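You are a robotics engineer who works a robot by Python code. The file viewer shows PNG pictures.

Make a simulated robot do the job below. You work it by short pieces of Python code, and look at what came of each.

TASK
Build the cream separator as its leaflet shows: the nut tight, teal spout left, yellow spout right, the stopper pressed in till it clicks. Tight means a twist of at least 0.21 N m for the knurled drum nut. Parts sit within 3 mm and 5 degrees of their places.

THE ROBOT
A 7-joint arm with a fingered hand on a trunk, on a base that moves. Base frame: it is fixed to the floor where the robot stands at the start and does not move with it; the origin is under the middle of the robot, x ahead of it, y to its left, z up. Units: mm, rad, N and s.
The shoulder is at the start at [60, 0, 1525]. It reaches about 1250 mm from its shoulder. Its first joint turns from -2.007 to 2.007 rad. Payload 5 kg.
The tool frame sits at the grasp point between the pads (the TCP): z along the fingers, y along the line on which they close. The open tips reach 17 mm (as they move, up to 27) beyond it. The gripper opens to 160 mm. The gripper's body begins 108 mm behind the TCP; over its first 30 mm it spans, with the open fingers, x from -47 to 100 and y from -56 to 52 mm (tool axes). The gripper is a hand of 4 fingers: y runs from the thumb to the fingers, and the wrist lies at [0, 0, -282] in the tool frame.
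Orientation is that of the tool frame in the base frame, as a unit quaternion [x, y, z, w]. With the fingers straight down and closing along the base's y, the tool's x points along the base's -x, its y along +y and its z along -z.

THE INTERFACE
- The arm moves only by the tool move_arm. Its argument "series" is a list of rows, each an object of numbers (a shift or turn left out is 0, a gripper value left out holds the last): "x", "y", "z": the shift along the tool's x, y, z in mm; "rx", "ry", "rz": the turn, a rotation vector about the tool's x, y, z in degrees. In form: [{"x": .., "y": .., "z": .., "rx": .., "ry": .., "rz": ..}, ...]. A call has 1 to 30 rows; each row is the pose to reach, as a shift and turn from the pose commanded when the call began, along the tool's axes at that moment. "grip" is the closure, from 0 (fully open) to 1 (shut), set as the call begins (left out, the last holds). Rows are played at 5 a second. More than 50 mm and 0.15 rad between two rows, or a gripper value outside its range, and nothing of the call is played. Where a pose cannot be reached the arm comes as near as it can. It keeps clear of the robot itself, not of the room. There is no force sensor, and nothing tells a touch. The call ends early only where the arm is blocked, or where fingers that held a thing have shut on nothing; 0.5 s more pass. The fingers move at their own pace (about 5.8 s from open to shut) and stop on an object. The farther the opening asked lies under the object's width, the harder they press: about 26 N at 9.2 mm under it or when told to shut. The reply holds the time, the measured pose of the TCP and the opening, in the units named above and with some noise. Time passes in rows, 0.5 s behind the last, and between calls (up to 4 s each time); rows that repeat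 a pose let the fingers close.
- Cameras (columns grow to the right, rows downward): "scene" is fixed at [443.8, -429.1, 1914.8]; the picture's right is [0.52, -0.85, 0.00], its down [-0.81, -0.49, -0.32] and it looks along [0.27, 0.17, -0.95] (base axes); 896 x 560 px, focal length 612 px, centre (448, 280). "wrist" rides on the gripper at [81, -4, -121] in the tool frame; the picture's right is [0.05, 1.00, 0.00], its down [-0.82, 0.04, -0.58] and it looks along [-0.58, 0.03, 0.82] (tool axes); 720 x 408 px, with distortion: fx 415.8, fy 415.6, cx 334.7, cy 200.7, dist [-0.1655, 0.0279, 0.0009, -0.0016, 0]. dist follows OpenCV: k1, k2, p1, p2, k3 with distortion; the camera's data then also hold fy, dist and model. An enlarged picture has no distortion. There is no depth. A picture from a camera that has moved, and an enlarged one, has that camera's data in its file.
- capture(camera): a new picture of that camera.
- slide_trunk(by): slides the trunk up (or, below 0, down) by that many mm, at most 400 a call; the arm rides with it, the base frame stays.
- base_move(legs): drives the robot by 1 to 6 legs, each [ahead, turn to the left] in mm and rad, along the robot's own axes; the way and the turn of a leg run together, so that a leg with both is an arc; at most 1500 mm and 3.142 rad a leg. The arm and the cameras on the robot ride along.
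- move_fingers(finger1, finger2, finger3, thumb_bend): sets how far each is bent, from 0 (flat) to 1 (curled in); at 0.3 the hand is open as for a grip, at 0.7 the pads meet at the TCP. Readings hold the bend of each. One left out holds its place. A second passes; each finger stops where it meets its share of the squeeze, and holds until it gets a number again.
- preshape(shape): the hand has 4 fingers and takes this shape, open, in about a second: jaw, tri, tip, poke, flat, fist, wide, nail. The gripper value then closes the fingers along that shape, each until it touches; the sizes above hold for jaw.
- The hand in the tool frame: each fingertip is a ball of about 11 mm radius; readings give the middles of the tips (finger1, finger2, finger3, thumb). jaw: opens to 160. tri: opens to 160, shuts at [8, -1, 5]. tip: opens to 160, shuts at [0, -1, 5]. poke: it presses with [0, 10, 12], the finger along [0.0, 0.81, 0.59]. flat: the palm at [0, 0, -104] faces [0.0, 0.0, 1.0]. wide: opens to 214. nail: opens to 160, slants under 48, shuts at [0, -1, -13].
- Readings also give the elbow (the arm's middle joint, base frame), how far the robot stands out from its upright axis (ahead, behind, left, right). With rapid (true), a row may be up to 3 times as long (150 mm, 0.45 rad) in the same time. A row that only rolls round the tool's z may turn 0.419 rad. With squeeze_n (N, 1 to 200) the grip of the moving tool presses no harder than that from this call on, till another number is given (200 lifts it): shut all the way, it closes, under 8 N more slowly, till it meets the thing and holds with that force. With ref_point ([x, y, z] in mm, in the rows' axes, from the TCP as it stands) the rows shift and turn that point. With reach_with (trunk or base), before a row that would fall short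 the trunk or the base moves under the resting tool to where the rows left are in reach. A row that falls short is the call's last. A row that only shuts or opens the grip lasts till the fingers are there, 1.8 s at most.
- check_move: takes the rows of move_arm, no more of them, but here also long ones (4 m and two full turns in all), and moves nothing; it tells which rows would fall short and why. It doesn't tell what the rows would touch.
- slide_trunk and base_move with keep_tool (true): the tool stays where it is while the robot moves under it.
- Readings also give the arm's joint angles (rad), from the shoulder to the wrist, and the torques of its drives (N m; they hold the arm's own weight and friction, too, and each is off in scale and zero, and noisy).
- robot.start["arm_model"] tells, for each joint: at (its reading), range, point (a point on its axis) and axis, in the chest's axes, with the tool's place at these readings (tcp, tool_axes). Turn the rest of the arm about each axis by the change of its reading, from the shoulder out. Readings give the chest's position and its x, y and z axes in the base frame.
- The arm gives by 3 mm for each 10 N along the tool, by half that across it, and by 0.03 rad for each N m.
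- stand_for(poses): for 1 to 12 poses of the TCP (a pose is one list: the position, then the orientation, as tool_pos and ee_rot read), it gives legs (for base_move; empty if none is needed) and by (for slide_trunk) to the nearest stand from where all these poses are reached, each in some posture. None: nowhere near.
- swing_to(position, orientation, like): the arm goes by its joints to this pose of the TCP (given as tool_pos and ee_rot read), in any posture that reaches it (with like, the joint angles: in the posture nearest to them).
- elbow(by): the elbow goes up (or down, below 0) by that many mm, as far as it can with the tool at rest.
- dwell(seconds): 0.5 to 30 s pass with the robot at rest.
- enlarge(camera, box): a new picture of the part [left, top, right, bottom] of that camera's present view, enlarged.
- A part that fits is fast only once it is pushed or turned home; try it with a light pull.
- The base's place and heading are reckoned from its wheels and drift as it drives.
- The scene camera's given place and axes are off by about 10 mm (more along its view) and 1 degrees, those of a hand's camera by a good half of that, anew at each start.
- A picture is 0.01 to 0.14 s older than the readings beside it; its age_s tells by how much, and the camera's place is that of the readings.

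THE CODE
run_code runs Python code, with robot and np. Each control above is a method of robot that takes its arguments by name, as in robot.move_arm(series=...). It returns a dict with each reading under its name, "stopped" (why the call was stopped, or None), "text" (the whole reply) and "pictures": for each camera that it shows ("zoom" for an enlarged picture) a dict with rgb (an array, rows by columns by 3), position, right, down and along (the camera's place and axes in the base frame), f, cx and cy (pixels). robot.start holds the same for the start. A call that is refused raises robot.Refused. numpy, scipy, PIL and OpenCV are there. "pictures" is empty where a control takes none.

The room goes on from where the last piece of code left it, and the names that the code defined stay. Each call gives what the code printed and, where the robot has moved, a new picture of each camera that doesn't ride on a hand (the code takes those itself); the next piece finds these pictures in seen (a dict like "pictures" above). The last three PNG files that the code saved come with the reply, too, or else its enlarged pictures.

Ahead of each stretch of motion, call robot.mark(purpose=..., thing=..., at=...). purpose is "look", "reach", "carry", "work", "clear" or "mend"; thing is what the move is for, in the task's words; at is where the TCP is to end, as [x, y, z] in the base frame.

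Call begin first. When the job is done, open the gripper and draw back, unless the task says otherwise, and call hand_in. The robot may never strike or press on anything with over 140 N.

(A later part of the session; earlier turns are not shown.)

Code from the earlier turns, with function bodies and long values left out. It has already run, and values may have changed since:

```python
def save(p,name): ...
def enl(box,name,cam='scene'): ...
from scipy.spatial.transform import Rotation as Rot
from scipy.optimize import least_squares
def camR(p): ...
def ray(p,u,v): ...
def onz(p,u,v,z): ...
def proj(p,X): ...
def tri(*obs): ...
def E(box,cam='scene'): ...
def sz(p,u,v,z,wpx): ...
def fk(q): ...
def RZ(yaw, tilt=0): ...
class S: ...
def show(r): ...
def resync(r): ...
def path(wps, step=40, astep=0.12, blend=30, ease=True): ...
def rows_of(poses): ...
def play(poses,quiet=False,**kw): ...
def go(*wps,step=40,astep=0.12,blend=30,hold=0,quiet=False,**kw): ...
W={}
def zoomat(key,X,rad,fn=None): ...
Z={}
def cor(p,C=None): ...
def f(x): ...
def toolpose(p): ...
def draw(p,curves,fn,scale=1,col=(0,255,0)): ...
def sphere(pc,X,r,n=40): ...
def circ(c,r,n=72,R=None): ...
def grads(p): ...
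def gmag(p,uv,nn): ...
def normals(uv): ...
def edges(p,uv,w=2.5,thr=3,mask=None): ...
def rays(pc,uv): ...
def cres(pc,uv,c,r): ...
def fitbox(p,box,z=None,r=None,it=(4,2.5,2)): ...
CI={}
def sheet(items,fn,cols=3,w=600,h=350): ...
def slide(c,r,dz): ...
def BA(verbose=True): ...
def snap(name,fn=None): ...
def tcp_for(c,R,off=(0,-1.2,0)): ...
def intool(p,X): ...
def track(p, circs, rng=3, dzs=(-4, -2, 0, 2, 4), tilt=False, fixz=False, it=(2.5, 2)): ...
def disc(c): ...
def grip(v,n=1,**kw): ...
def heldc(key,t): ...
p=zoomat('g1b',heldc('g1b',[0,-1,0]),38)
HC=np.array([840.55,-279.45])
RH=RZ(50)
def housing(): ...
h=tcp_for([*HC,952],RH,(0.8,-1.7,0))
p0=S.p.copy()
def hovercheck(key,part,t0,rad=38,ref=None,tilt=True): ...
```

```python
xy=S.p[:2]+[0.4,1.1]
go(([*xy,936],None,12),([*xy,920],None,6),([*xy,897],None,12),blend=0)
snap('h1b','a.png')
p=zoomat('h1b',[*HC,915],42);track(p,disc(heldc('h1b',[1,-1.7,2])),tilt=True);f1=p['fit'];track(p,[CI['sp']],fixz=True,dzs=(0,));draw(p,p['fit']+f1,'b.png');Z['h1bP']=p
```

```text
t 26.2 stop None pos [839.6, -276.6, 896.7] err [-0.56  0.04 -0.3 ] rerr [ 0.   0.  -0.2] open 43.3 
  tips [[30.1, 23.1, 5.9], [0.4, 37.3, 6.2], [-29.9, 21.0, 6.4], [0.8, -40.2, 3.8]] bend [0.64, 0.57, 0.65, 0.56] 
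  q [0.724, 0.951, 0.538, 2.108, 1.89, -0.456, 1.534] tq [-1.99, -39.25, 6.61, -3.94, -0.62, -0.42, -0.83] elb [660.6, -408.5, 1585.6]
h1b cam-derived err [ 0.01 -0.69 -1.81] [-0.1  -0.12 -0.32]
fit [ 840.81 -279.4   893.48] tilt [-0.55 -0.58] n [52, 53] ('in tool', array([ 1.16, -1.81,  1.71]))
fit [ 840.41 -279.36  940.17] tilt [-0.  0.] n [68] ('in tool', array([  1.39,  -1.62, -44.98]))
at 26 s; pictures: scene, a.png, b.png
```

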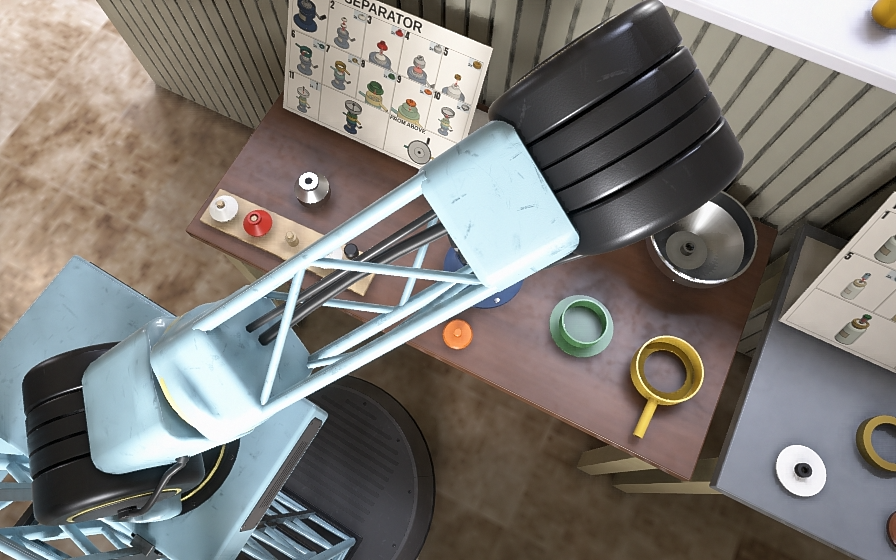

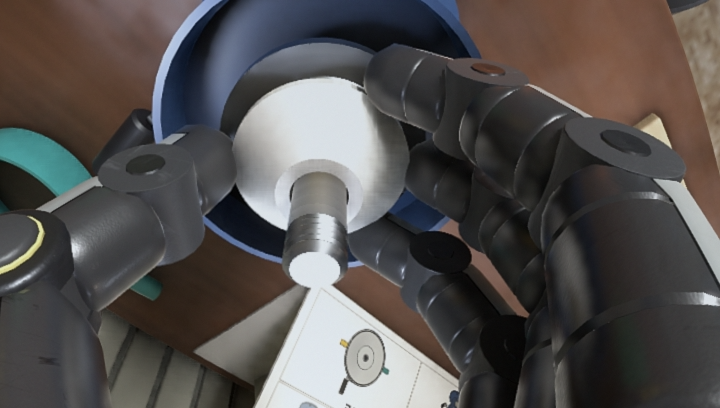

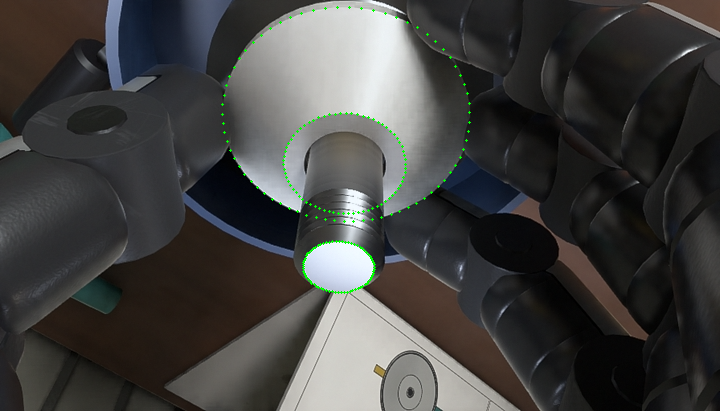

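```python
XYD=S.p[:2].copy();print(XYD)
robot.mark(purpose='clear',thing='white disc',at=[*XYD,970])
grip(0.52)
snap('h1c')
p=zoomat('h1c',[*HC,900],45);track(p,disc([*HC,882]),rng=4);draw(p,p['fit'],'c.png')
R=RZ(80);g=tcp_for([699.1,0.0,771.5],R)
robot.mark(purpose='reach',thing='white disc',at=g.tolist())
go(([*XYD,990],None,35),([g[0],g[1],950],R,45),(g+[0,0,35],R,35),blend=30)
snap('g2a','a.png')
p=zoomat('g2a',[699,0.5,772],38);track(p,disc([699,0.5,769]));draw(p,p['fit'],'b.png')
```

```text
[ 840.16 -276.64]
t 28.2 stop None pos [839.4, -276.5, 897.0] err [-0.76  0.14  0.  ] rerr [-0.1  -0.05 -0.2 ] open 78.0 
  tips [[30.2, 48.2, 7.3], [-0.1, 50.1, 7.2], [-29.7, 49.3, 7.1], [-0.1, -52.2, 3.8]] bend [0.51, 0.5, 0.51, 0.5] 
  q [0.723, 0.951, 0.538, 2.108, 1.888, -0.456, 1.536] tq [-1.54, -38.77, 6.94, -4.48, -0.48, -0.5, -0.84] elb [664.0, -408.1, 1586.9]
h1c cam-derived err [-0.26 -0.53 -1.52] [-0.12 -0.13 -0.32]
fit [ 840.44 -278.43  882.12] tilt [-0.  0.] n [58, 52] ('in tool', array([ 0.61, -1.18, 13.36]))
t 31.5 stop None pos [698.8, 0.9, 804.6] err [ 0.88  0.69 -1.9 ] rerr [-0.01 -0.16 -0.07] open 77.9 
  tips [[30.1, 49.5, 7.5], [-0.1, 50.1, 7.2], [-29.7, 49.3, 7.1], [-0.1, -52.2, 3.8]] bend [0.51, 0.5, 0.51, 0.5] 
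  q [0.223, 1.182, 0.567, 2.323, 1.093, -0.593, 2.325] tq [-1.4, -36.8, 7.95, 2.42, -0.58, -0.44, -0.8] elb [797.9, -222.6, 1481.4]
g2a cam-derived err [ 0.34  0.59 -1.05] [-0.04 -0.06 -0.27]
fit [699.38   0.32 769.01] tilt [-0.  0.] n [68, 62] ('in tool', array([ 0.26, -1.14, 36.44]))
at 32 s; pictures: scene, c.png, a.png, b.png
```

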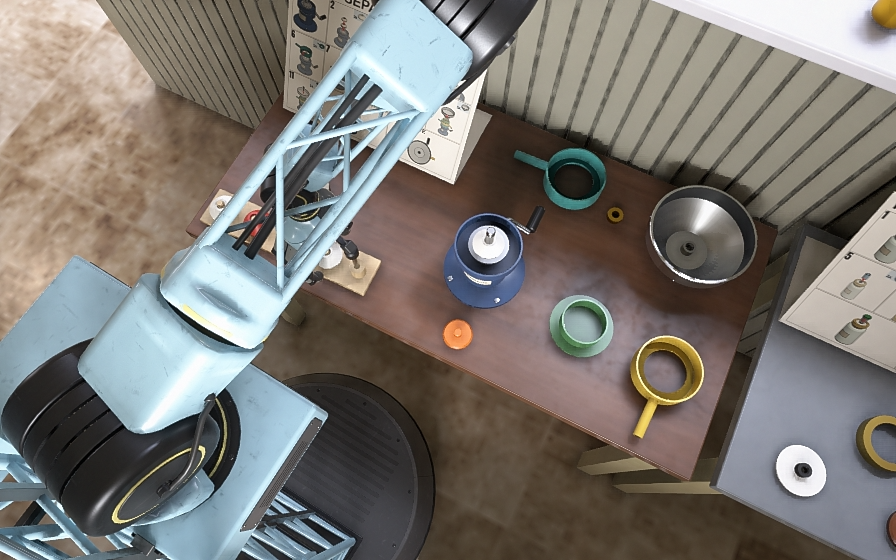

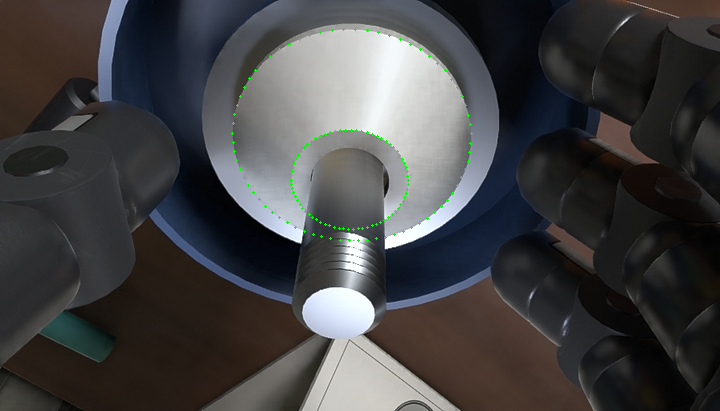

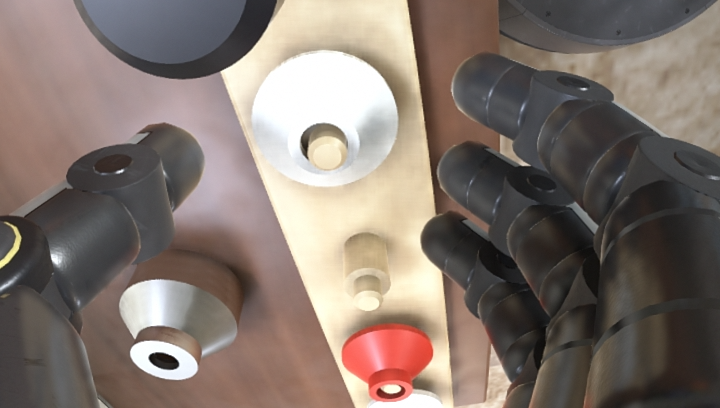

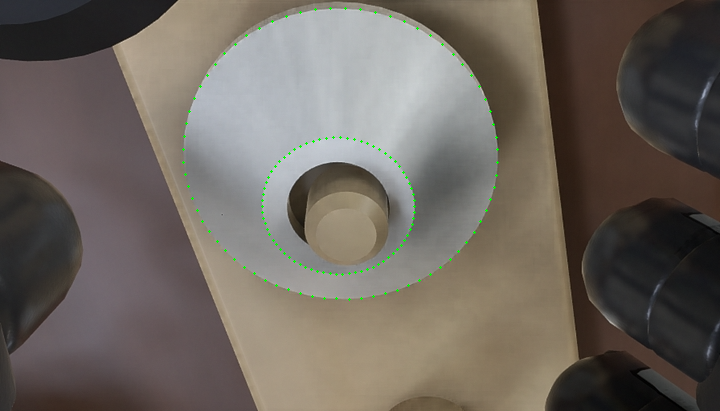

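```python
go((S.p+[0,0,-34],None,14),quiet=True)
grip(1,squeeze_n=8)
snap('g2b')
p=zoomat('g2b',heldc('g2b',[0,-1,0]),38,'d.png')
tips=np.array(S.last['fingertips']);assert 72<tips[1,1]-tips[3,1]<83
robot.mark(purpose='carry',thing='white disc',at=[*XYD,897])
p0=S.p.copy();h=np.r_[XYD,952]
go((p0+[0,0,36],None,15),(p0+[0,0,190],None,35),(h+[0,0,25],RH,45),(h,RH,20),blend=45)
t,c=hovercheck('h2',disc,[0.5,-1.7,2])
```

```text
t 35.5 stop None pos [696.9, 0.8, 772.8] err [-1.02  0.59  0.3 ] rerr [ 0.15 -0.18 -0.07] open 41.5 
  tips [[29.6, 18.0, 5.4], [0.6, 36.0, 5.3], [-30.0, 21.9, 6.4], [0.1, -39.3, 3.5]] bend [0.66, 0.57, 0.64, 0.57] 
  q [0.225, 1.262, 0.55, 2.281, 1.025, -0.62, 2.351] tq [-1.39, -37.03, 7.54, 3.05, -0.59, -0.44, -0.86] elb [803.9, -225.8, 1443.4]
g2b cam-derived err [-0.63 -0.55 -0.7 ] [ 0.12 -0.16 -0.21]
t 39.1 stop None pos [841.4, -275.9, 950.7] err [ 1.24  0.74 -1.3 ] rerr [ 0.16  0.2  -0.1 ] open 41.5 
  tips [[29.6, 18.0, 5.4], [0.6, 36.0, 5.3], [-30.0, 21.9, 6.4], [0.1, -39.3, 3.5]] bend [0.66, 0.57, 0.64, 0.57] 
  q [0.789, 0.864, 0.63, 2.136, 2.03, -0.525, 1.412] tq [-1.77, -37.38, 7.28, -5.01, -0.57, -0.42, -0.87] elb [629.1, -408.3, 1621.4]
h2 cam-derived err [ 0.33  0.2  -1.38] [ 0.12  0.25 -0.05]
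fit [ 842.33 -277.6   948.46] tilt [-0.51 -0.42] n [51, 68] ('in tool', array([-0.3 , -2.17,  2.15]))
fit [ 840.85 -278.92  877.35] tilt [-0.  0.] n [30, 25, 35] ('in tool', array([ 1.57, -2.21, 73.27]))
need [ -1.48  -1.31 -71.11]
at 39 s; pictures: scene, a.png, b.png, c.png
```

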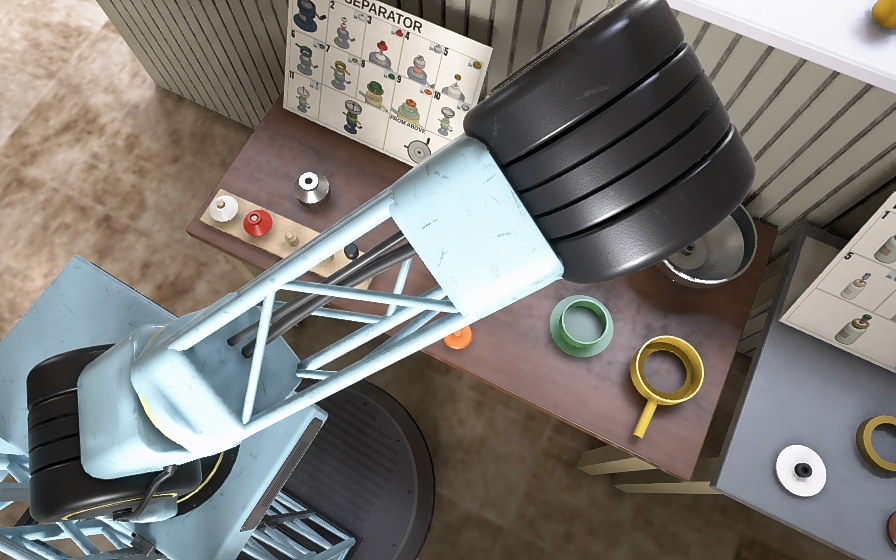

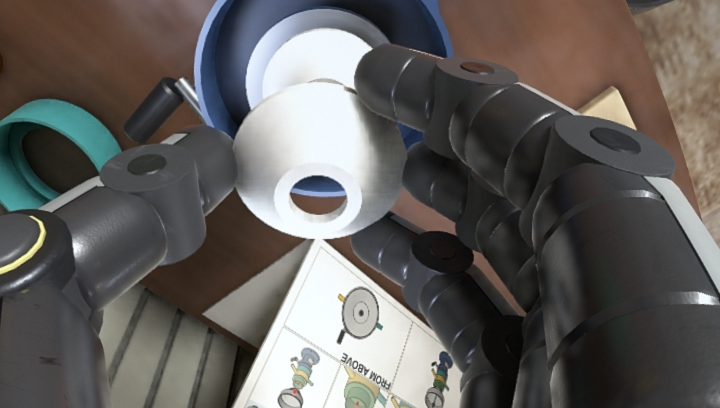

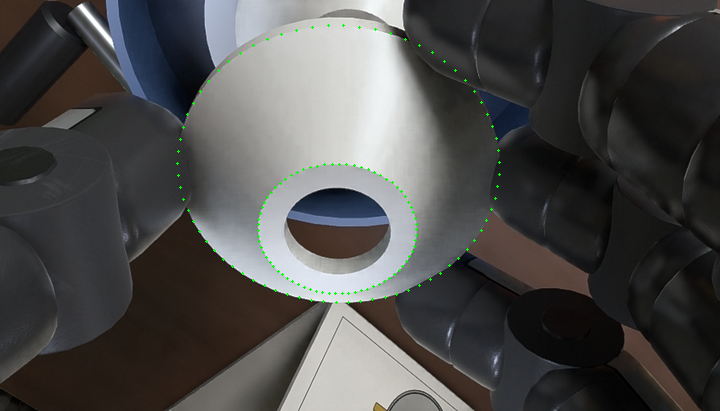

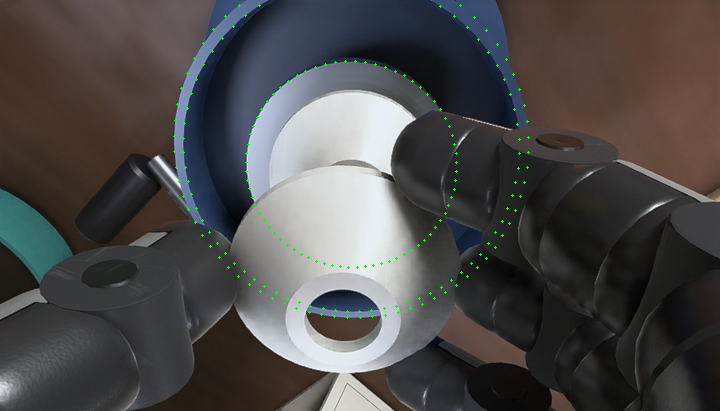

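```python
xy=S.p[:2]+[-1.2,-1.2]
go(([*xy,936],None,12),([*xy,920],None,6),([*xy,897.5],None,12),blend=0,quiet=True)
snap('h2b')
p=zoomat('h2b',[*HC,915],42);t,Q=track(p,disc(heldc('h2b',[0,-2,2])),tilt=True);assert t[2]<897 and Q.magnitude()<0.05
robot.mark(purpose='clear',thing='white disc',at=[*xy,970])
grip(0.52,quiet=True)
snap('h2c')
p=zoomat('h2c',[*HC,900],45);t,Q=track(p,disc([*HC,886]),rng=4);draw(p,p['fit'],'c.png');assert t[2]<889
R=RZ(96);g=tcp_for([673.0,240.3,771.5],R)
robot.mark(purpose='reach',thing='white disc',at=g.tolist())
go(([*xy,990],None,35),([g[0]+10,g[1]-20,900],R,45),(g+[0,0,35],R,35),blend=30)
snap('g3a','a.png')
p=zoomat('g3a',[673,240.5,772],38);track(p,disc([673,240.5,769]));draw(p,p['fit'],'b.png')
```

```text
h2b cam-derived err [ 0.14  0.82 -0.34] [-0.03  0.13 -0.01]
fit [ 840.96 -278.22  895.14] tilt [-0.64 -0.59] n [46, 48] ('in tool', array([-0.28, -2.19,  2.02]))
h2c cam-derived err [0.12 0.59 0.07] [-0.04  0.09 -0.02]
fit [ 841.55 -278.79  889.75] tilt [0. 0.] n [57, 48] ('in tool', array([-0.42, -2.89,  7.82]))
Traceback (most recent call last):
  File "code26", line 9, in <module>
    p=zoomat('h2c',[*HC,900],45);t,Q=track(p,disc([*HC,886]),rng=4);draw(p,p['fit'],'c.png');assert t[2]<889
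                                                                                                    ^^^^^^^^
AssertionError
at 43 s; pictures: scene, c.png
```

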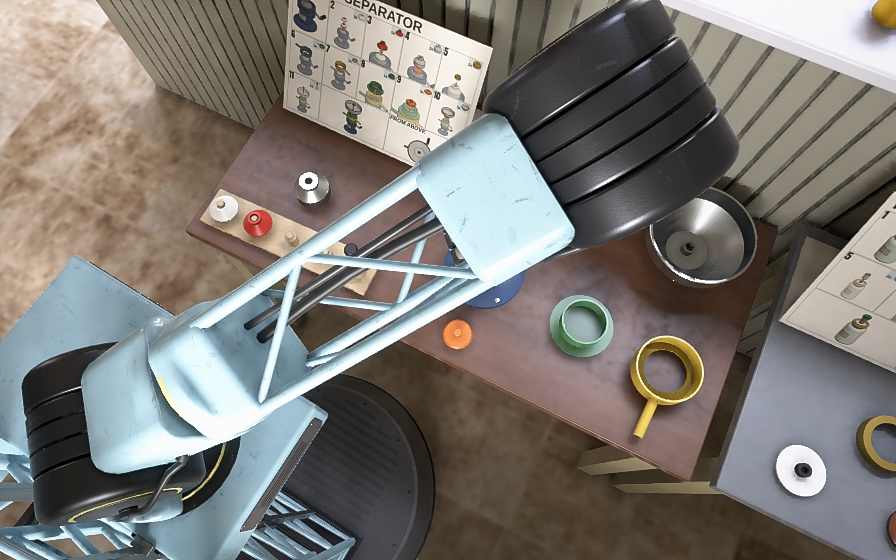

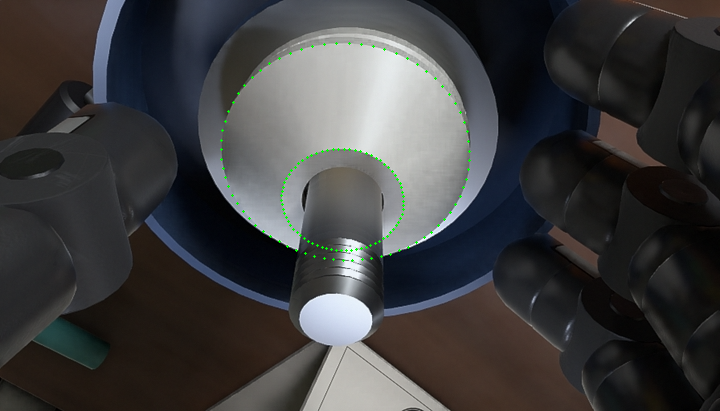

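```python
p=zoomat('h2c',[*HC,885],50);c,_=track(p,[CI['fl']]);t,Q=track(p,disc([*HC,889]),rng=4,tilt=True);print(t-c)
# rim thickness from earlier picture
q=Z['g1aD'];draw(q,[proj(cor(q),circ([688.6,79.89,770.51-d],29.1)) for d in (0,5)],'a.png',2)
q=Z['h1P'];draw(q,[proj(cor(q),circ([840.17,-279.01,950.15+16.2-d],8.7)) for d in (0,5)],'b.png',2)
p=zoomat('h2c',heldc('h2c',[29,-2,14]),15,'c.png')
```

```text
fit [ 841.2  -278.77  879.16] tilt [-0. -0.] n [66] ('in tool', array([-0.22, -2.61, 18.41]))
fit [ 841.56 -278.75  889.66] tilt [0.3  0.12] n [56, 54] ('in tool', array([-0.45, -2.86,  7.91]))
[ 0.36  0.02 10.5 ]
at 43 s; pictures: a.png, b.png, c.png
```

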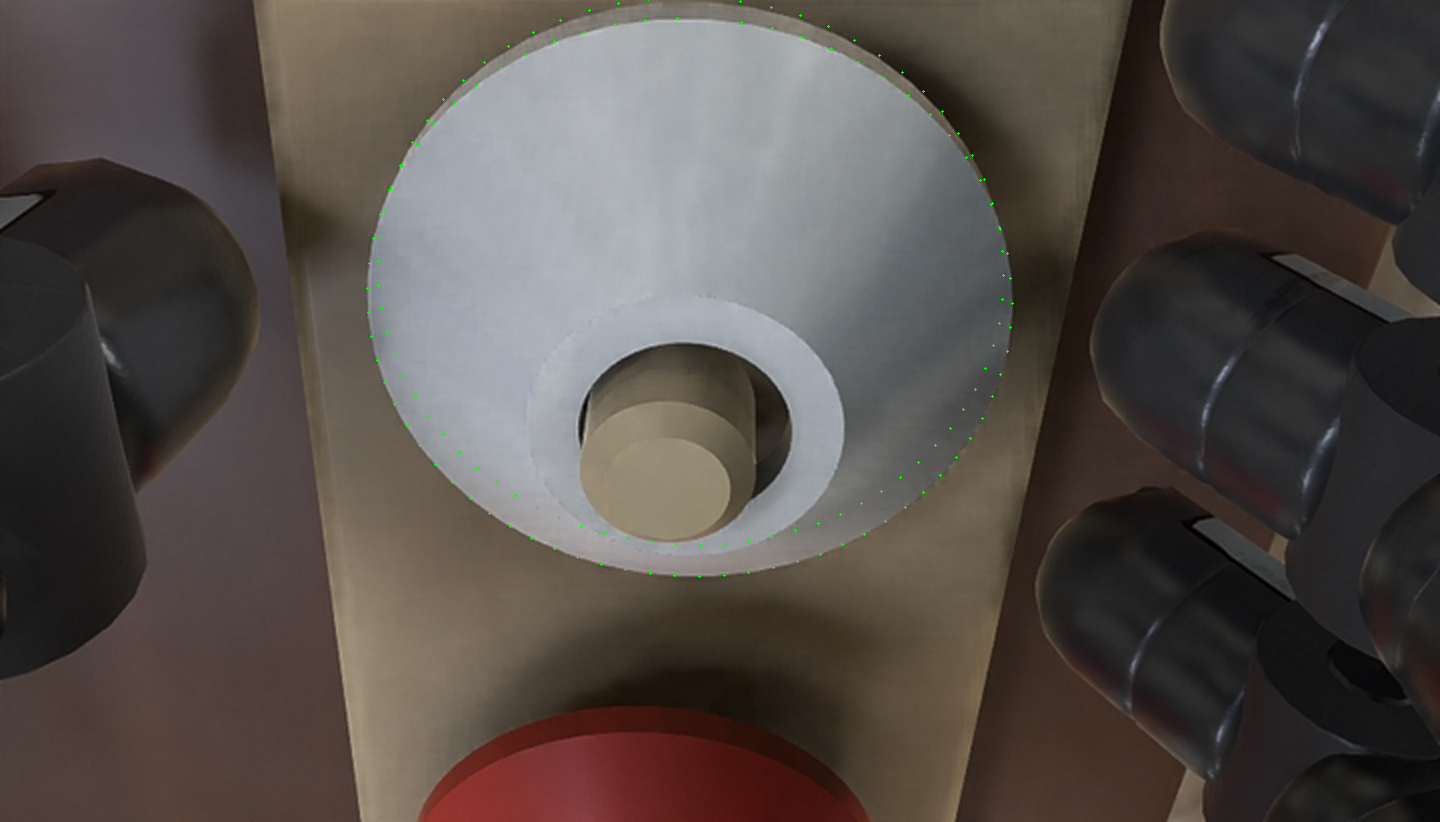

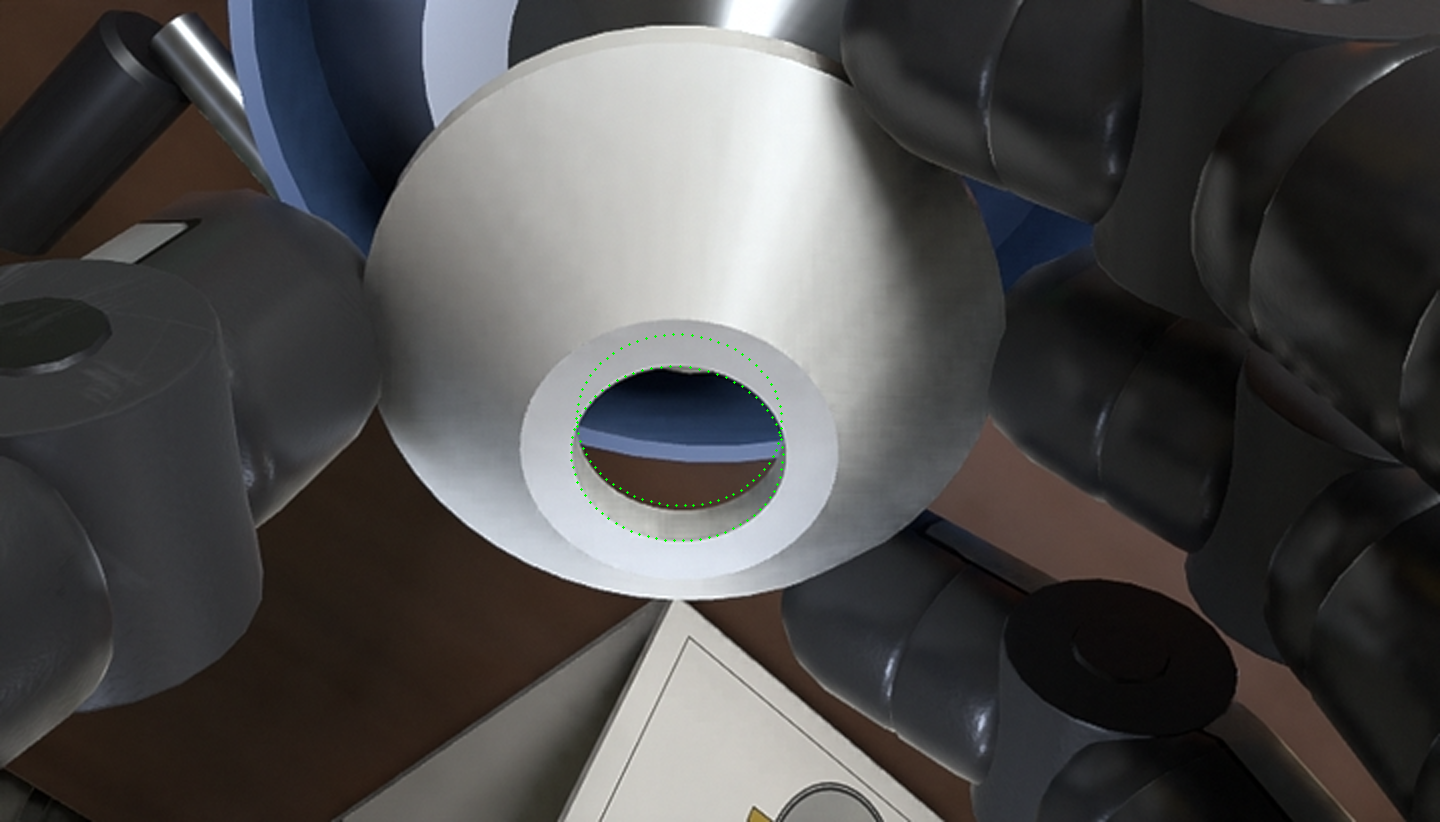

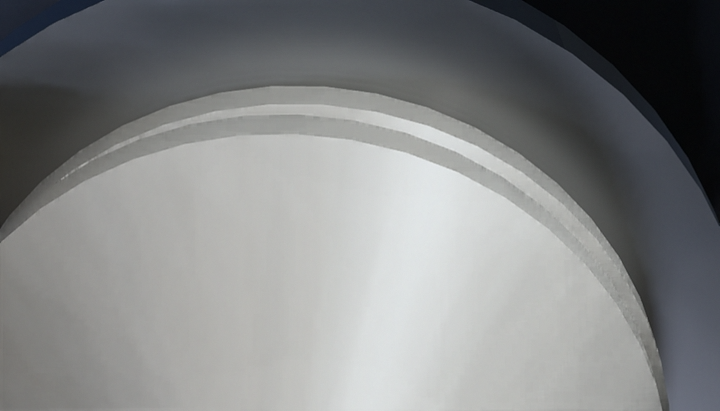

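```python
R=RZ(96);g=tcp_for([673.0,240.3,771.5],R)
robot.mark(purpose='reach',thing='white disc',at=g.tolist())
go(([*xy,990],None,35),([g[0]+10,g[1]-20,900],R,45),(g+[0,0,35],R,35),blend=30)
snap('g3a','a.png')
p=zoomat('g3a',[673,240.5,772],38);t,Q=track(p,disc([673,240.5,769]));draw(p,p['fit'],'b.png')
```

```text
t 47.3 stop None pos [673.1, 241.5, 804.6] err [ 1.29  1.33 -1.9 ] rerr [-0.07 -0.25  0.  ] open 77.0 
  tips [[29.4, 49.0, 6.7], [-0.7, 48.7, 6.2], [-30.1, 48.0, 6.8], [-0.1, -51.2, 4.3]] bend [0.51, 0.51, 0.51, 0.5] 
  q [-0.265, 1.197, 0.634, 2.066, 1.497, -0.586, 2.08] tq [-1.05, -39.58, 9.17, -1.11, -0.61, -0.41, -0.84] elb [783.4, 9.9, 1474.6]
g3a cam-derived err [-0.42  0.34 -0.38] [ 0.06 -0.3   0.06]
fit [671.95 238.96 769.9 ] tilt [ 0. -0.] n [61, 55] ('in tool', array([ 1.63, -0.2 , 36.22]))
at 47 s; pictures: scene, a.png, b.png
```

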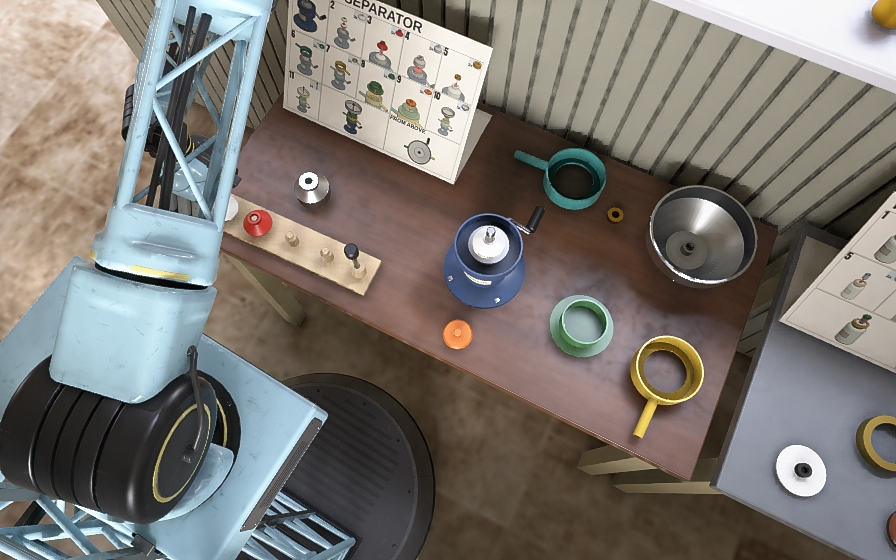

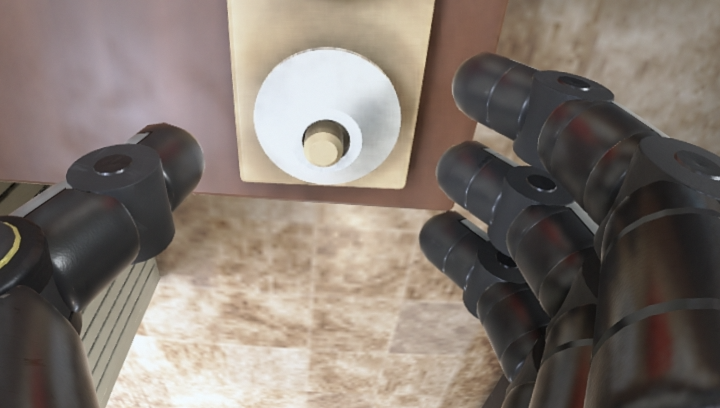

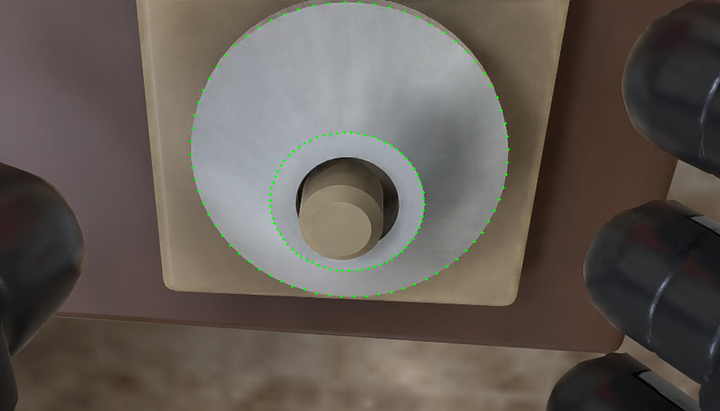

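```python
go((S.p+S.R.apply([1.2,1.0,33.5]),None,14),quiet=True)
grip(1,squeeze_n=8)
tips=np.array(S.last['fingertips']);assert 72<tips[1,1]-tips[3,1]<83
XYD=np.array([839.5,-277.3])
robot.mark(purpose='carry',thing='white disc',at=[*XYD,897])
p0=S.p.copy();h=np.r_[XYD,952]
go((p0+[0,0,36],None,15),(p0+[0,0,100],None,35),([745,0,975],RZ(78),45),(h+[0,0,25],RH,45),(h,RH,20),blend=50)
t,c=hovercheck('h3',disc,[0.5,-1.7,2])
```

```text
t 51.2 stop None pos [671.4, 240.1, 772.2] err [ 0.46  1.22 -0.8 ] rerr [-0.15 -0.17  0.  ] open 41.5 
  tips [[30.1, 19.2, 7.2], [0.1, 35.5, 6.1], [-29.6, 20.4, 5.7], [0.2, -39.0, 4.0]] bend [0.65, 0.57, 0.66, 0.57] 
  q [-0.283, 1.257, 0.602, 2.032, 1.431, -0.578, 2.126] tq [-1.55, -40.6, 9.18, -0.57, -0.56, -0.4, -0.82] elb [788.0, 19.4, 1444.2]
t 55.5 stop None pos [840.0, -276.8, 951.0] err [ 0.5  0.5 -1. ] rerr [-0.05  0.1  -0.1 ] open 40.7 
  tips [[30.5, 19.3, 7.5], [0.1, 35.5, 6.1], [-29.6, 20.4, 5.7], [0.2, -39.0, 4.0]] bend [0.65, 0.57, 0.65, 0.57] 
  q [0.784, 0.859, 0.621, 2.14, 2.032, -0.515, 1.41] tq [-1.54, -37.33, 6.77, -5.38, -0.59, -0.4, -0.89] elb [627.4, -409.0, 1621.9]
h3 cam-derived err [-0.43  1.05 -0.93] [-0.06 -0.05 -0.09]
fit [ 839.99 -278.19  948.59] tilt [-0.58 -0.38] n [52, 68] ('in tool', array([ 0.89, -1.95,  2.48]))
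fit [ 840.63 -278.42  877.55] tilt [-0.  0.] n [37, 24, 36] ('in tool', array([ 0.63, -2.49, 73.53]))
need [  0.64  -0.23 -71.04]
at 56 s; pictures: scene, a.png, b.png, c.png
```

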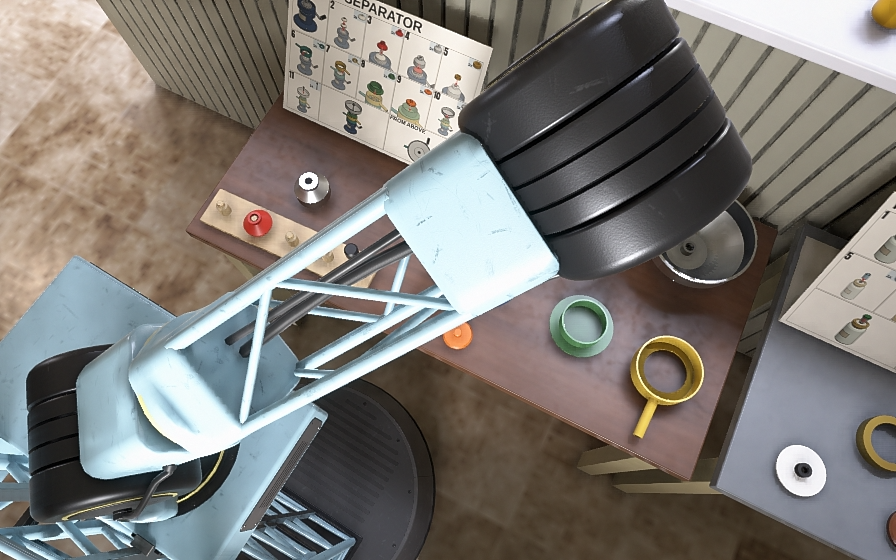

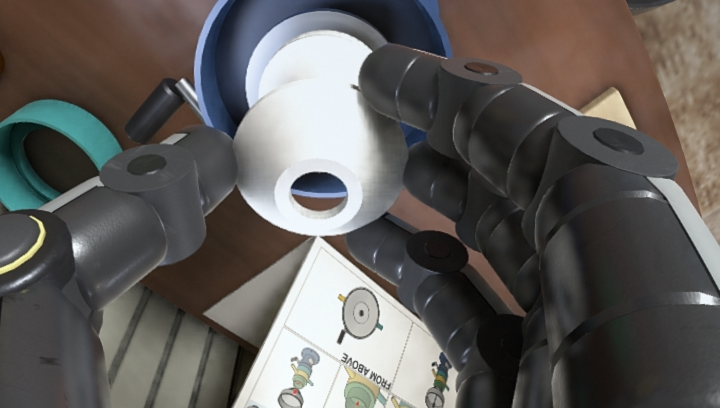

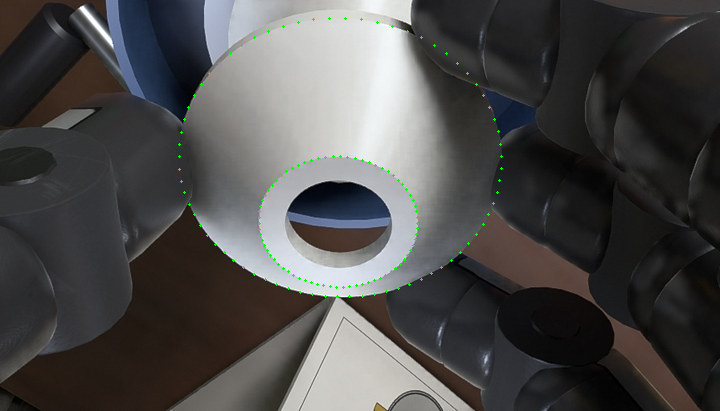

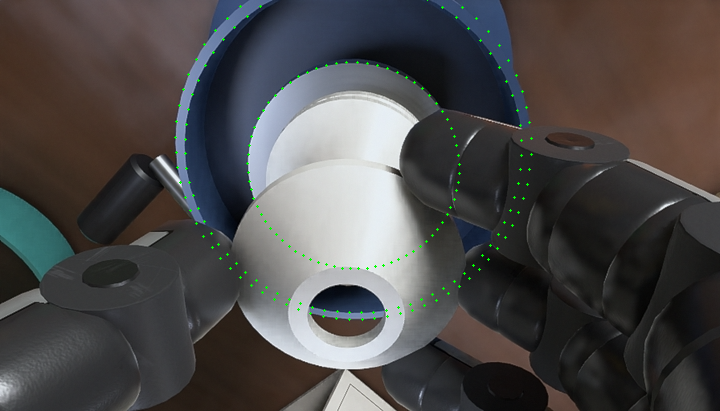

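```python
def red(c): c=np.array(c,float);return [(c,29.06),(c+[0,0,24.1],13.05),(c+[0,0,24.1],8.74)]
xy=S.p[:2]+[0.4,-0.1]
go(([*xy,936],None,12),([*xy,920],None,6),([*xy,898],None,12),blend=0,quiet=True)
snap('h3b')
p=zoomat('h3b',[*HC,915],42);t,Q=track(p,disc(heldc('h3b',[0.9,-2,2])),tilt=True);assert t[2]<898 and Q.magnitude()<0.05
robot.mark(purpose='clear',thing='white disc',at=[*xy,970])
grip(0.52,quiet=True)
snap('h3c')
p=zoomat('h3c',[*HC,890],50);c,_=track(p,[CI['fl']]);t,Q=track(p,disc([*HC,894]),rng=4,tilt=True);draw(p,p['fit'],'c.png');print(t-c);assert t[2]-c[2]<17
R=RZ(85);g=tcp_for([682.5,161,772],R)
robot.mark(purpose='reach',thing='red disc',at=g.tolist())
go(([*xy,990],None,35),([g[0]+8,g[1]-15,920],R,45),(g+[0,0,35],R,35),blend=30)
snap('g4a','a.png')
p=zoomat('g4a',[682.5,161.5,772],40);t,Q=track(p,red([682.5,161.5,769.5]));draw(p,p['fit'],'b.png')
```

```text
h3b cam-derived err [-0.07  0.03 -0.78] [-0.11 -0.06 -0.21]
fit [ 840.71 -279.4   894.95] tilt [-0.65 -0.39] n [45, 53] ('in tool', array([ 0.98, -1.98,  2.28]))
h3c cam-derived err [ 0.07  0.2  -0.88] [-0.13 -0.09 -0.2 ]
fit [ 841.01 -278.62  877.64] tilt [-0. -0.] n [53] ('in tool', array([ 0.4 , -1.66, 19.48]))
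fit [ 841.14 -279.27  893.73] tilt [ 0.19 -0.12] n [62, 46] ('in tool', array([ 0.82, -2.21,  3.4 ]))
[ 0.13 -0.65 16.08]
t 63.6 stop None pos [682.6, 161.8, 807.3] err [1.3 0.7 0.3] rerr [-0.09 -0.24 -0.11] open 76.9 
  tips [[29.5, 49.1, 5.8], [0.7, 49.6, 5.6], [-30.1, 48.8, 6.0], [0.1, -50.3, 3.9]] bend [0.51, 0.51, 0.51, 0.51] 
  q [-0.162, 1.161, 0.569, 2.178, 1.344, -0.534, 2.339] tq [-1.2, -38.64, 8.4, -0.02, -0.58, -0.42, -0.82] elb [790.7, -40.5, 1489.7]
g4a cam-derived err [-0.96 -0.2  -0.67] [ 0.02 -0.1  -0.18]
fit [681.23 161.04 768.97] tilt [-0.  0.] n [68, 70, 71] ('in tool', array([-0.21, -0.81, 37.36]))
at 64 s; pictures: scene, c.png, a.png, b.png
```

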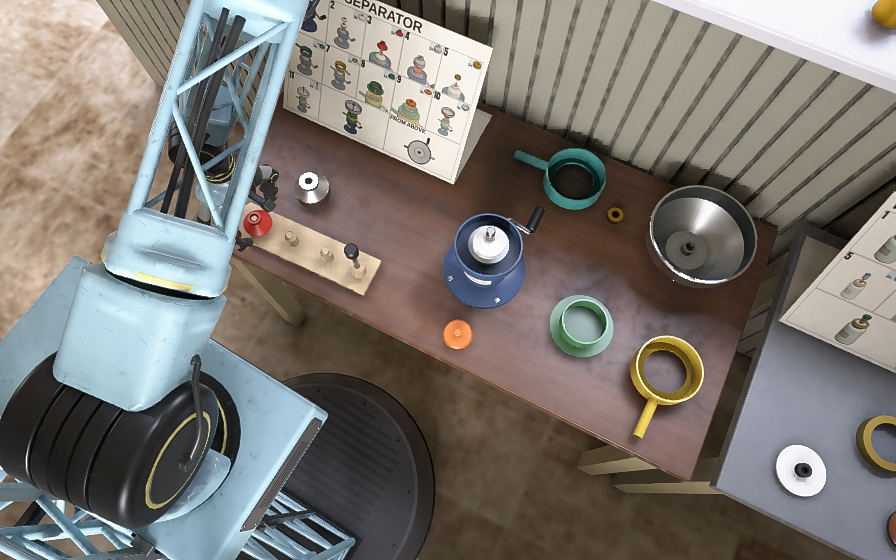

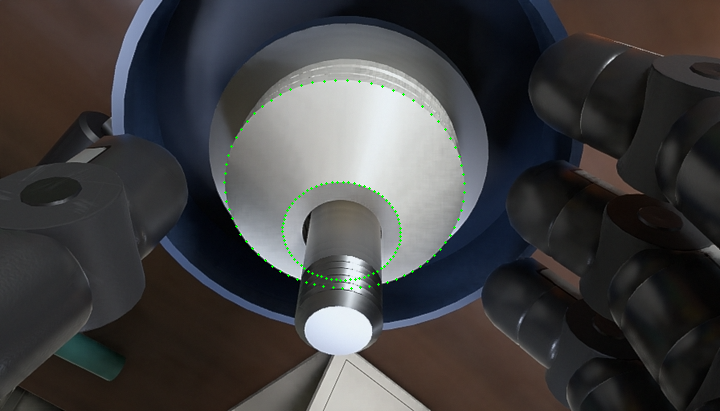

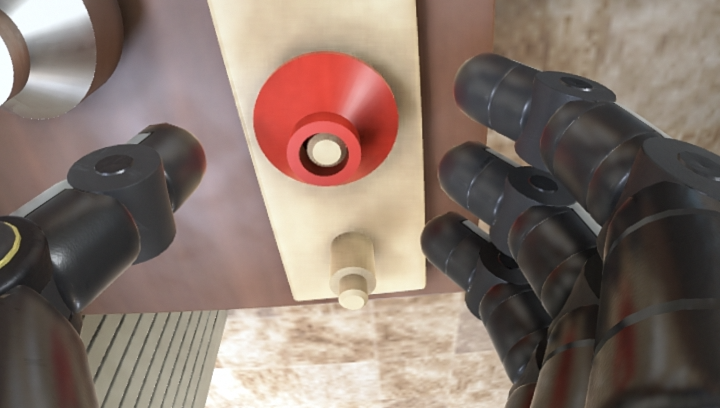

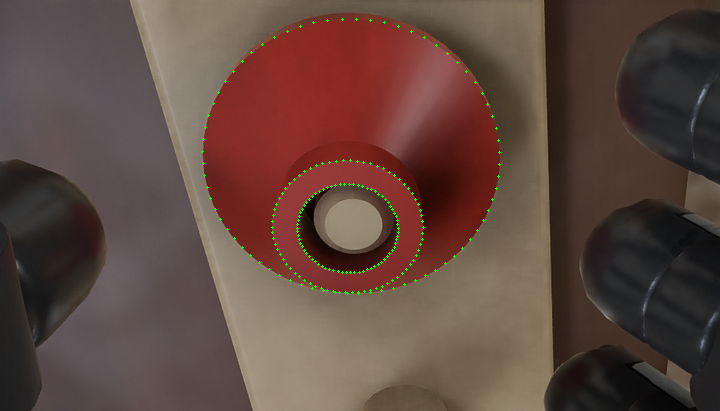

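```python
go((S.p+S.R.apply([-0.4,0.7,34.7]),None,14),quiet=True)
grip(1,squeeze_n=8)
tips=np.array(S.last['fingertips']);assert 72<tips[1,1]-tips[3,1]<83
XYD=np.array([839.8,-277.3])
robot.mark(purpose='carry',thing='red disc',at=[*XYD,903])
p0=S.p.copy();h=np.r_[XYD,952]
go((p0+[0,0,36],None,13),(p0+[0,0,120],None,35),([745,-10,975],RZ(72),45),(h+[0,0,25],RH,45),(h,RH,20),blend=50)
t,c=hovercheck('h4',red,[0.5,-1.9,2.3],rad=42)
```

```text
t 68.3 stop None pos [682.5, 162.3, 772.4] err [1.86 0.74 0.1 ] rerr [-0.01 -0.16  0.06] open 41.2 
  tips [[30.3, 23.1, 5.5], [0.5, 35.8, 5.7], [-29.7, 14.8, 6.4], [-0.3, -41.0, 4.4]] bend [0.64, 0.58, 0.68, 0.56] 
  q [-0.169, 1.234, 0.55, 2.136, 1.267, -0.546, 2.386] tq [-1.46, -38.59, 7.35, 0.57, -0.41, -0.75, -0.91] elb [796.4, -36.9, 1454.1]
t 72.6 stop None pos [840.2, -277.2, 951.6] err [ 0.4  0.1 -0.4] rerr [ 0.05 -0.1   0.16] open 41.0 
  tips [[30.0, 21.2, 6.5], [0.5, 35.8, 5.7], [-30.5, 13.8, 8.2], [-0.3, -41.0, 4.4]] bend [0.64, 0.58, 0.68, 0.56] 
  q [0.778, 0.857, 0.613, 2.138, 2.047, -0.51, 1.393] tq [-1.6, -37.37, 6.75, -5.35, -0.63, -0.41, -0.87] elb [628.3, -401.7, 1622.8]
h4 cam-derived err [-0.96 -0.04 -0.96] [ 0.02 -0.01 -0.04]
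fit [ 838.85 -281.61  949.07] tilt [-3.07  0.02] n [47, 70, 70] ('in tool', array([ 3.27, -2.76,  1.97]))
fit [ 840.51 -278.64  878.41] tilt [-0.  0.] n [31, 26, 35] ('in tool', array([-0.04, -2.12, 72.63]))
need [  1.66   2.97 -70.66]
at 73 s; pictures: scene, a.png, b.png, c.png
```

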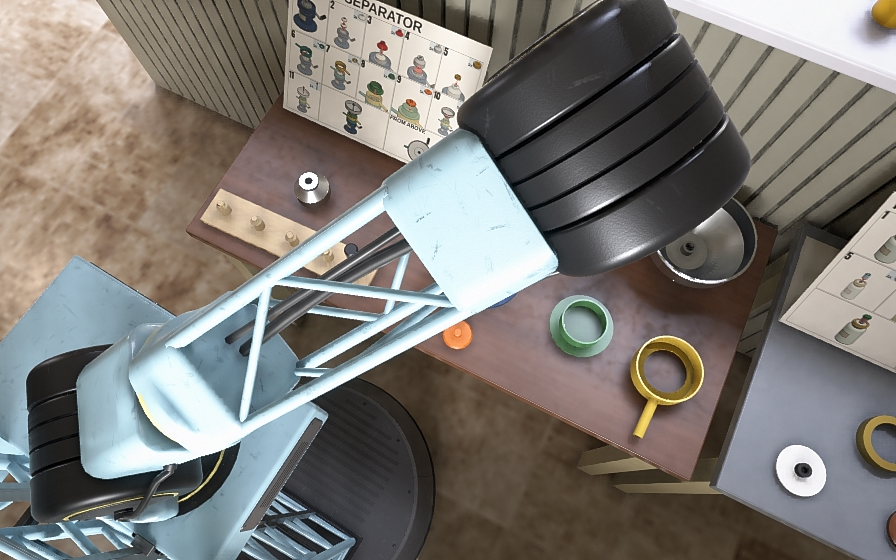

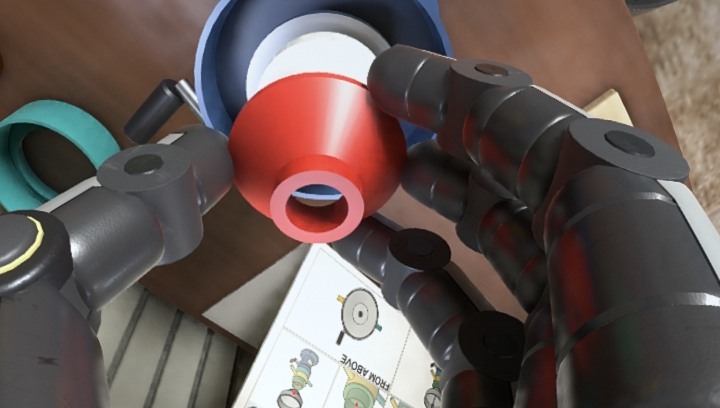

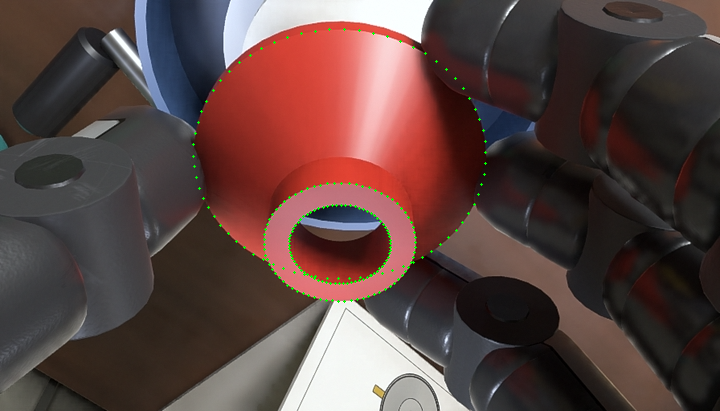

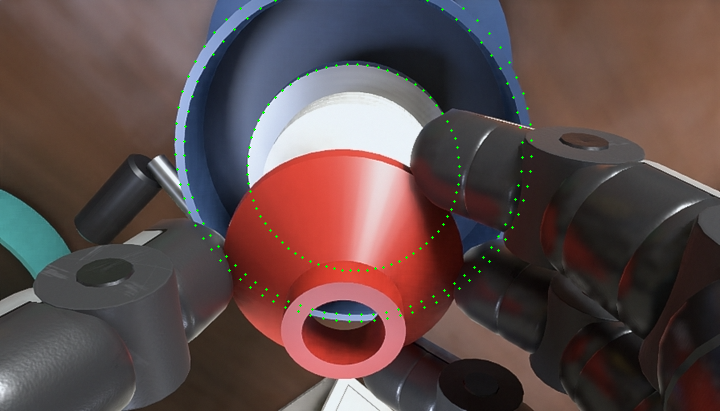

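```python
def relevel(key,t,c,tilt):
    # new commanded (offset,rot) so that the part point t is level and on axis c
    Qc=Rot.from_rotvec(np.radians([-tilt[0],-tilt[1],0]));tp,_=toolpose(W[key]);off=tp-t
    return S.p+Qc.apply(off)-off+np.r_[(c-t)[:2],0],Qc*S.R
pn,Rn=relevel('h4',t,c,[-2.6,0.3]);xy=pn[:2]
go(([*xy,938],Rn,8),([*xy,915],None,6),([*xy,903],None,8),blend=0)
snap('h4b','a.png')
p=zoomat('h4b',[*HC,912],42);t,Q=track(p,red(heldc('h4b',[3,-2.7,2])),tilt=True);draw(p,p['fit'],'b.png')
```

```text
t 75.0 stop None pos [843.7, -273.9, 903.4] err [2.25 0.52 0.4 ] rerr [-0.15 -0.08  0.2 ] open 40.7 
  tips [[30.0, 21.2, 6.5], [0.5, 35.8, 5.7], [-29.3, 15.3, 7.4], [-0.3, -41.0, 4.4]] bend [0.64, 0.58, 0.68, 0.56] 
  q [0.75, 0.942, 0.55, 2.107, 1.983, -0.431, 1.424] tq [-1.85, -37.89, 6.88, -4.23, -0.6, -0.18, -0.8] elb [656.2, -414.5, 1587.4]
h4b cam-derived err [ 0.66 -0.48 -0.22] [-0.05 -0.14  0.04]
fit [ 842.11 -279.13  900.65] tilt [-0.26 -0.37] n [41, 54, 40] ('in tool', array([ 3.31, -2.76,  1.94]))
at 75 s; pictures: scene, a.png, b.png
```

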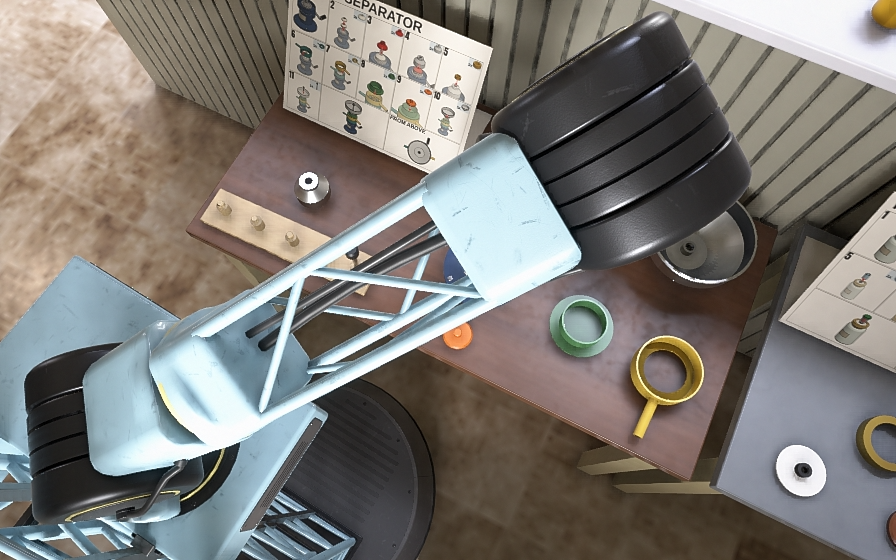

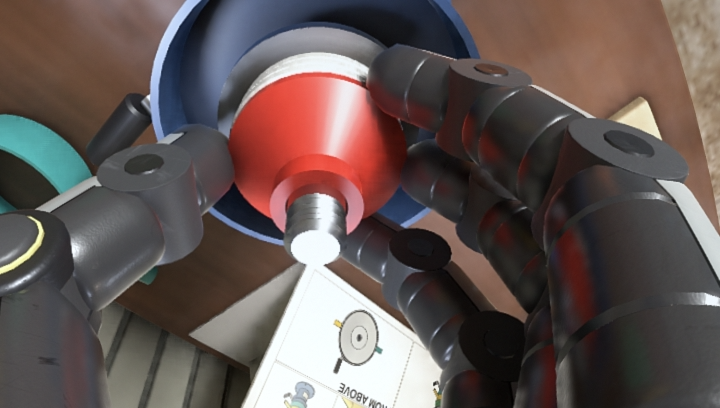

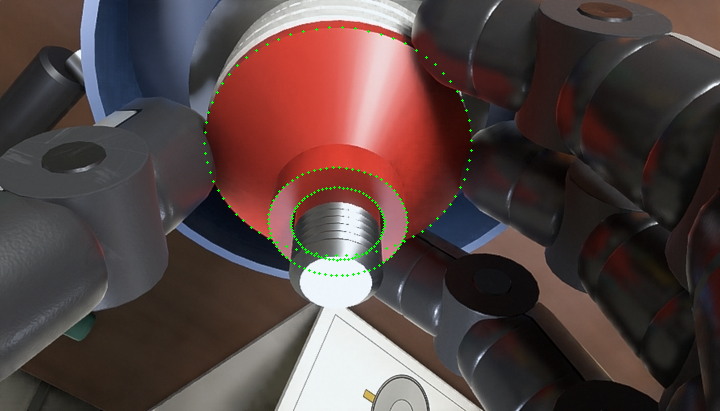

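```python
def fitring(ps,xy,zs,rs,top=4):
    out=[]
    for z in zs:
        for r in rs:
            s=0
            for p in ps:
                uv=proj(cor(p),circ([*xy,z],r));s+=np.sqrt(np.minimum(gmag(p,uv,normals(uv)),20)).mean()
            out.append((round(s/len(ps),2),float(z),float(r)))
    return sorted(out)[::-1][:top]
print(fitring([Z['p4Hood'],Z['p3Hood'],Z['sHood']],CI['ho'][0][:2],np.arange(755,780,.5),np.arange(33,38,.25)))
robot.mark(purpose='clear',thing='red disc',at=[*xy,970])
grip(0.50,quiet=True)
snap('h4c')
p=zoomat('h4c',[*HC,895],52);c,_=track(p,[CI['fl']]);t,Q=track(p,red([*HC,899]),rng=4,tilt=True);draw(p,p['fit'],'c.png');print(t-c);assert t[2]-c[2]<23.5
R=RZ(70);g=tcp_for([805.4,115.5,764],R)
robot.mark(purpose='reach',thing='drum cover',at=g.tolist())
go(([*xy,990],RH,35),([g[0],g[1]-5,910],R,45),(g+[0,0,45],R,35),blend=30,grip=0.42)
snap('g5a','a.png')
p=zoomat('g5a',[805.4,115.5,772],48);t,Q=track(p,[CI['ho'],CI['hi']]);draw(p,p['fit'],'b.png');Z['g5aP']=p
```

```text
[(np.float64(3.06), 765.5, 36.25), (np.float64(3.01), 765.5, 36.0), (np.float64(2.96), 766.0, 36.0), (np.float64(2.95), 766.0, 36.25)]
h4c cam-derived err [ 0.71 -0.47 -0.39] [-0.05 -0.16  0.04]
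fit [ 841.84 -279.41  878.47] tilt [-0. -0.] n [45] ('in tool', array([ 4.61, -3.2 , 23.91]))
fit [ 841.59 -279.28  900.33] tilt [ 0.08 -0.11] n [50, 51, 45] ('in tool', array([ 3.81, -2.43,  2.07]))
[-0.25  0.13 21.86]
t 80.8 stop None pos [805.1, 116.9, 807.7] err [ 0.83  0.99 -1.3 ] rerr [-0.09 -0.07 -0.27] open 92.0 
  tips [[30.2, 57.0, 6.7], [0.5, 57.2, 6.0], [-29.9, 56.0, 5.7], [0.0, -58.8, 3.7]] bend [0.47, 0.47, 0.47, 0.47] 
  q [-0.052, 1.134, 0.503, 2.002, 1.696, -0.457, 2.073] tq [-2.14, -41.12, 7.69, -3.25, -0.59, -0.33, -0.86] elb [792.2, -93.5, 1503.2]
g5a cam-derived err [-0.33  0.46  1.27] [-0.09  0.04 -0.38]
fit [805.29 117.28 794.11] tilt [0. 0.] n [0, 0] ('in tool', array([-1.35, -0.94, 16.16]))
at 81 s; pictures: scene, c.png, a.png, b.png
```

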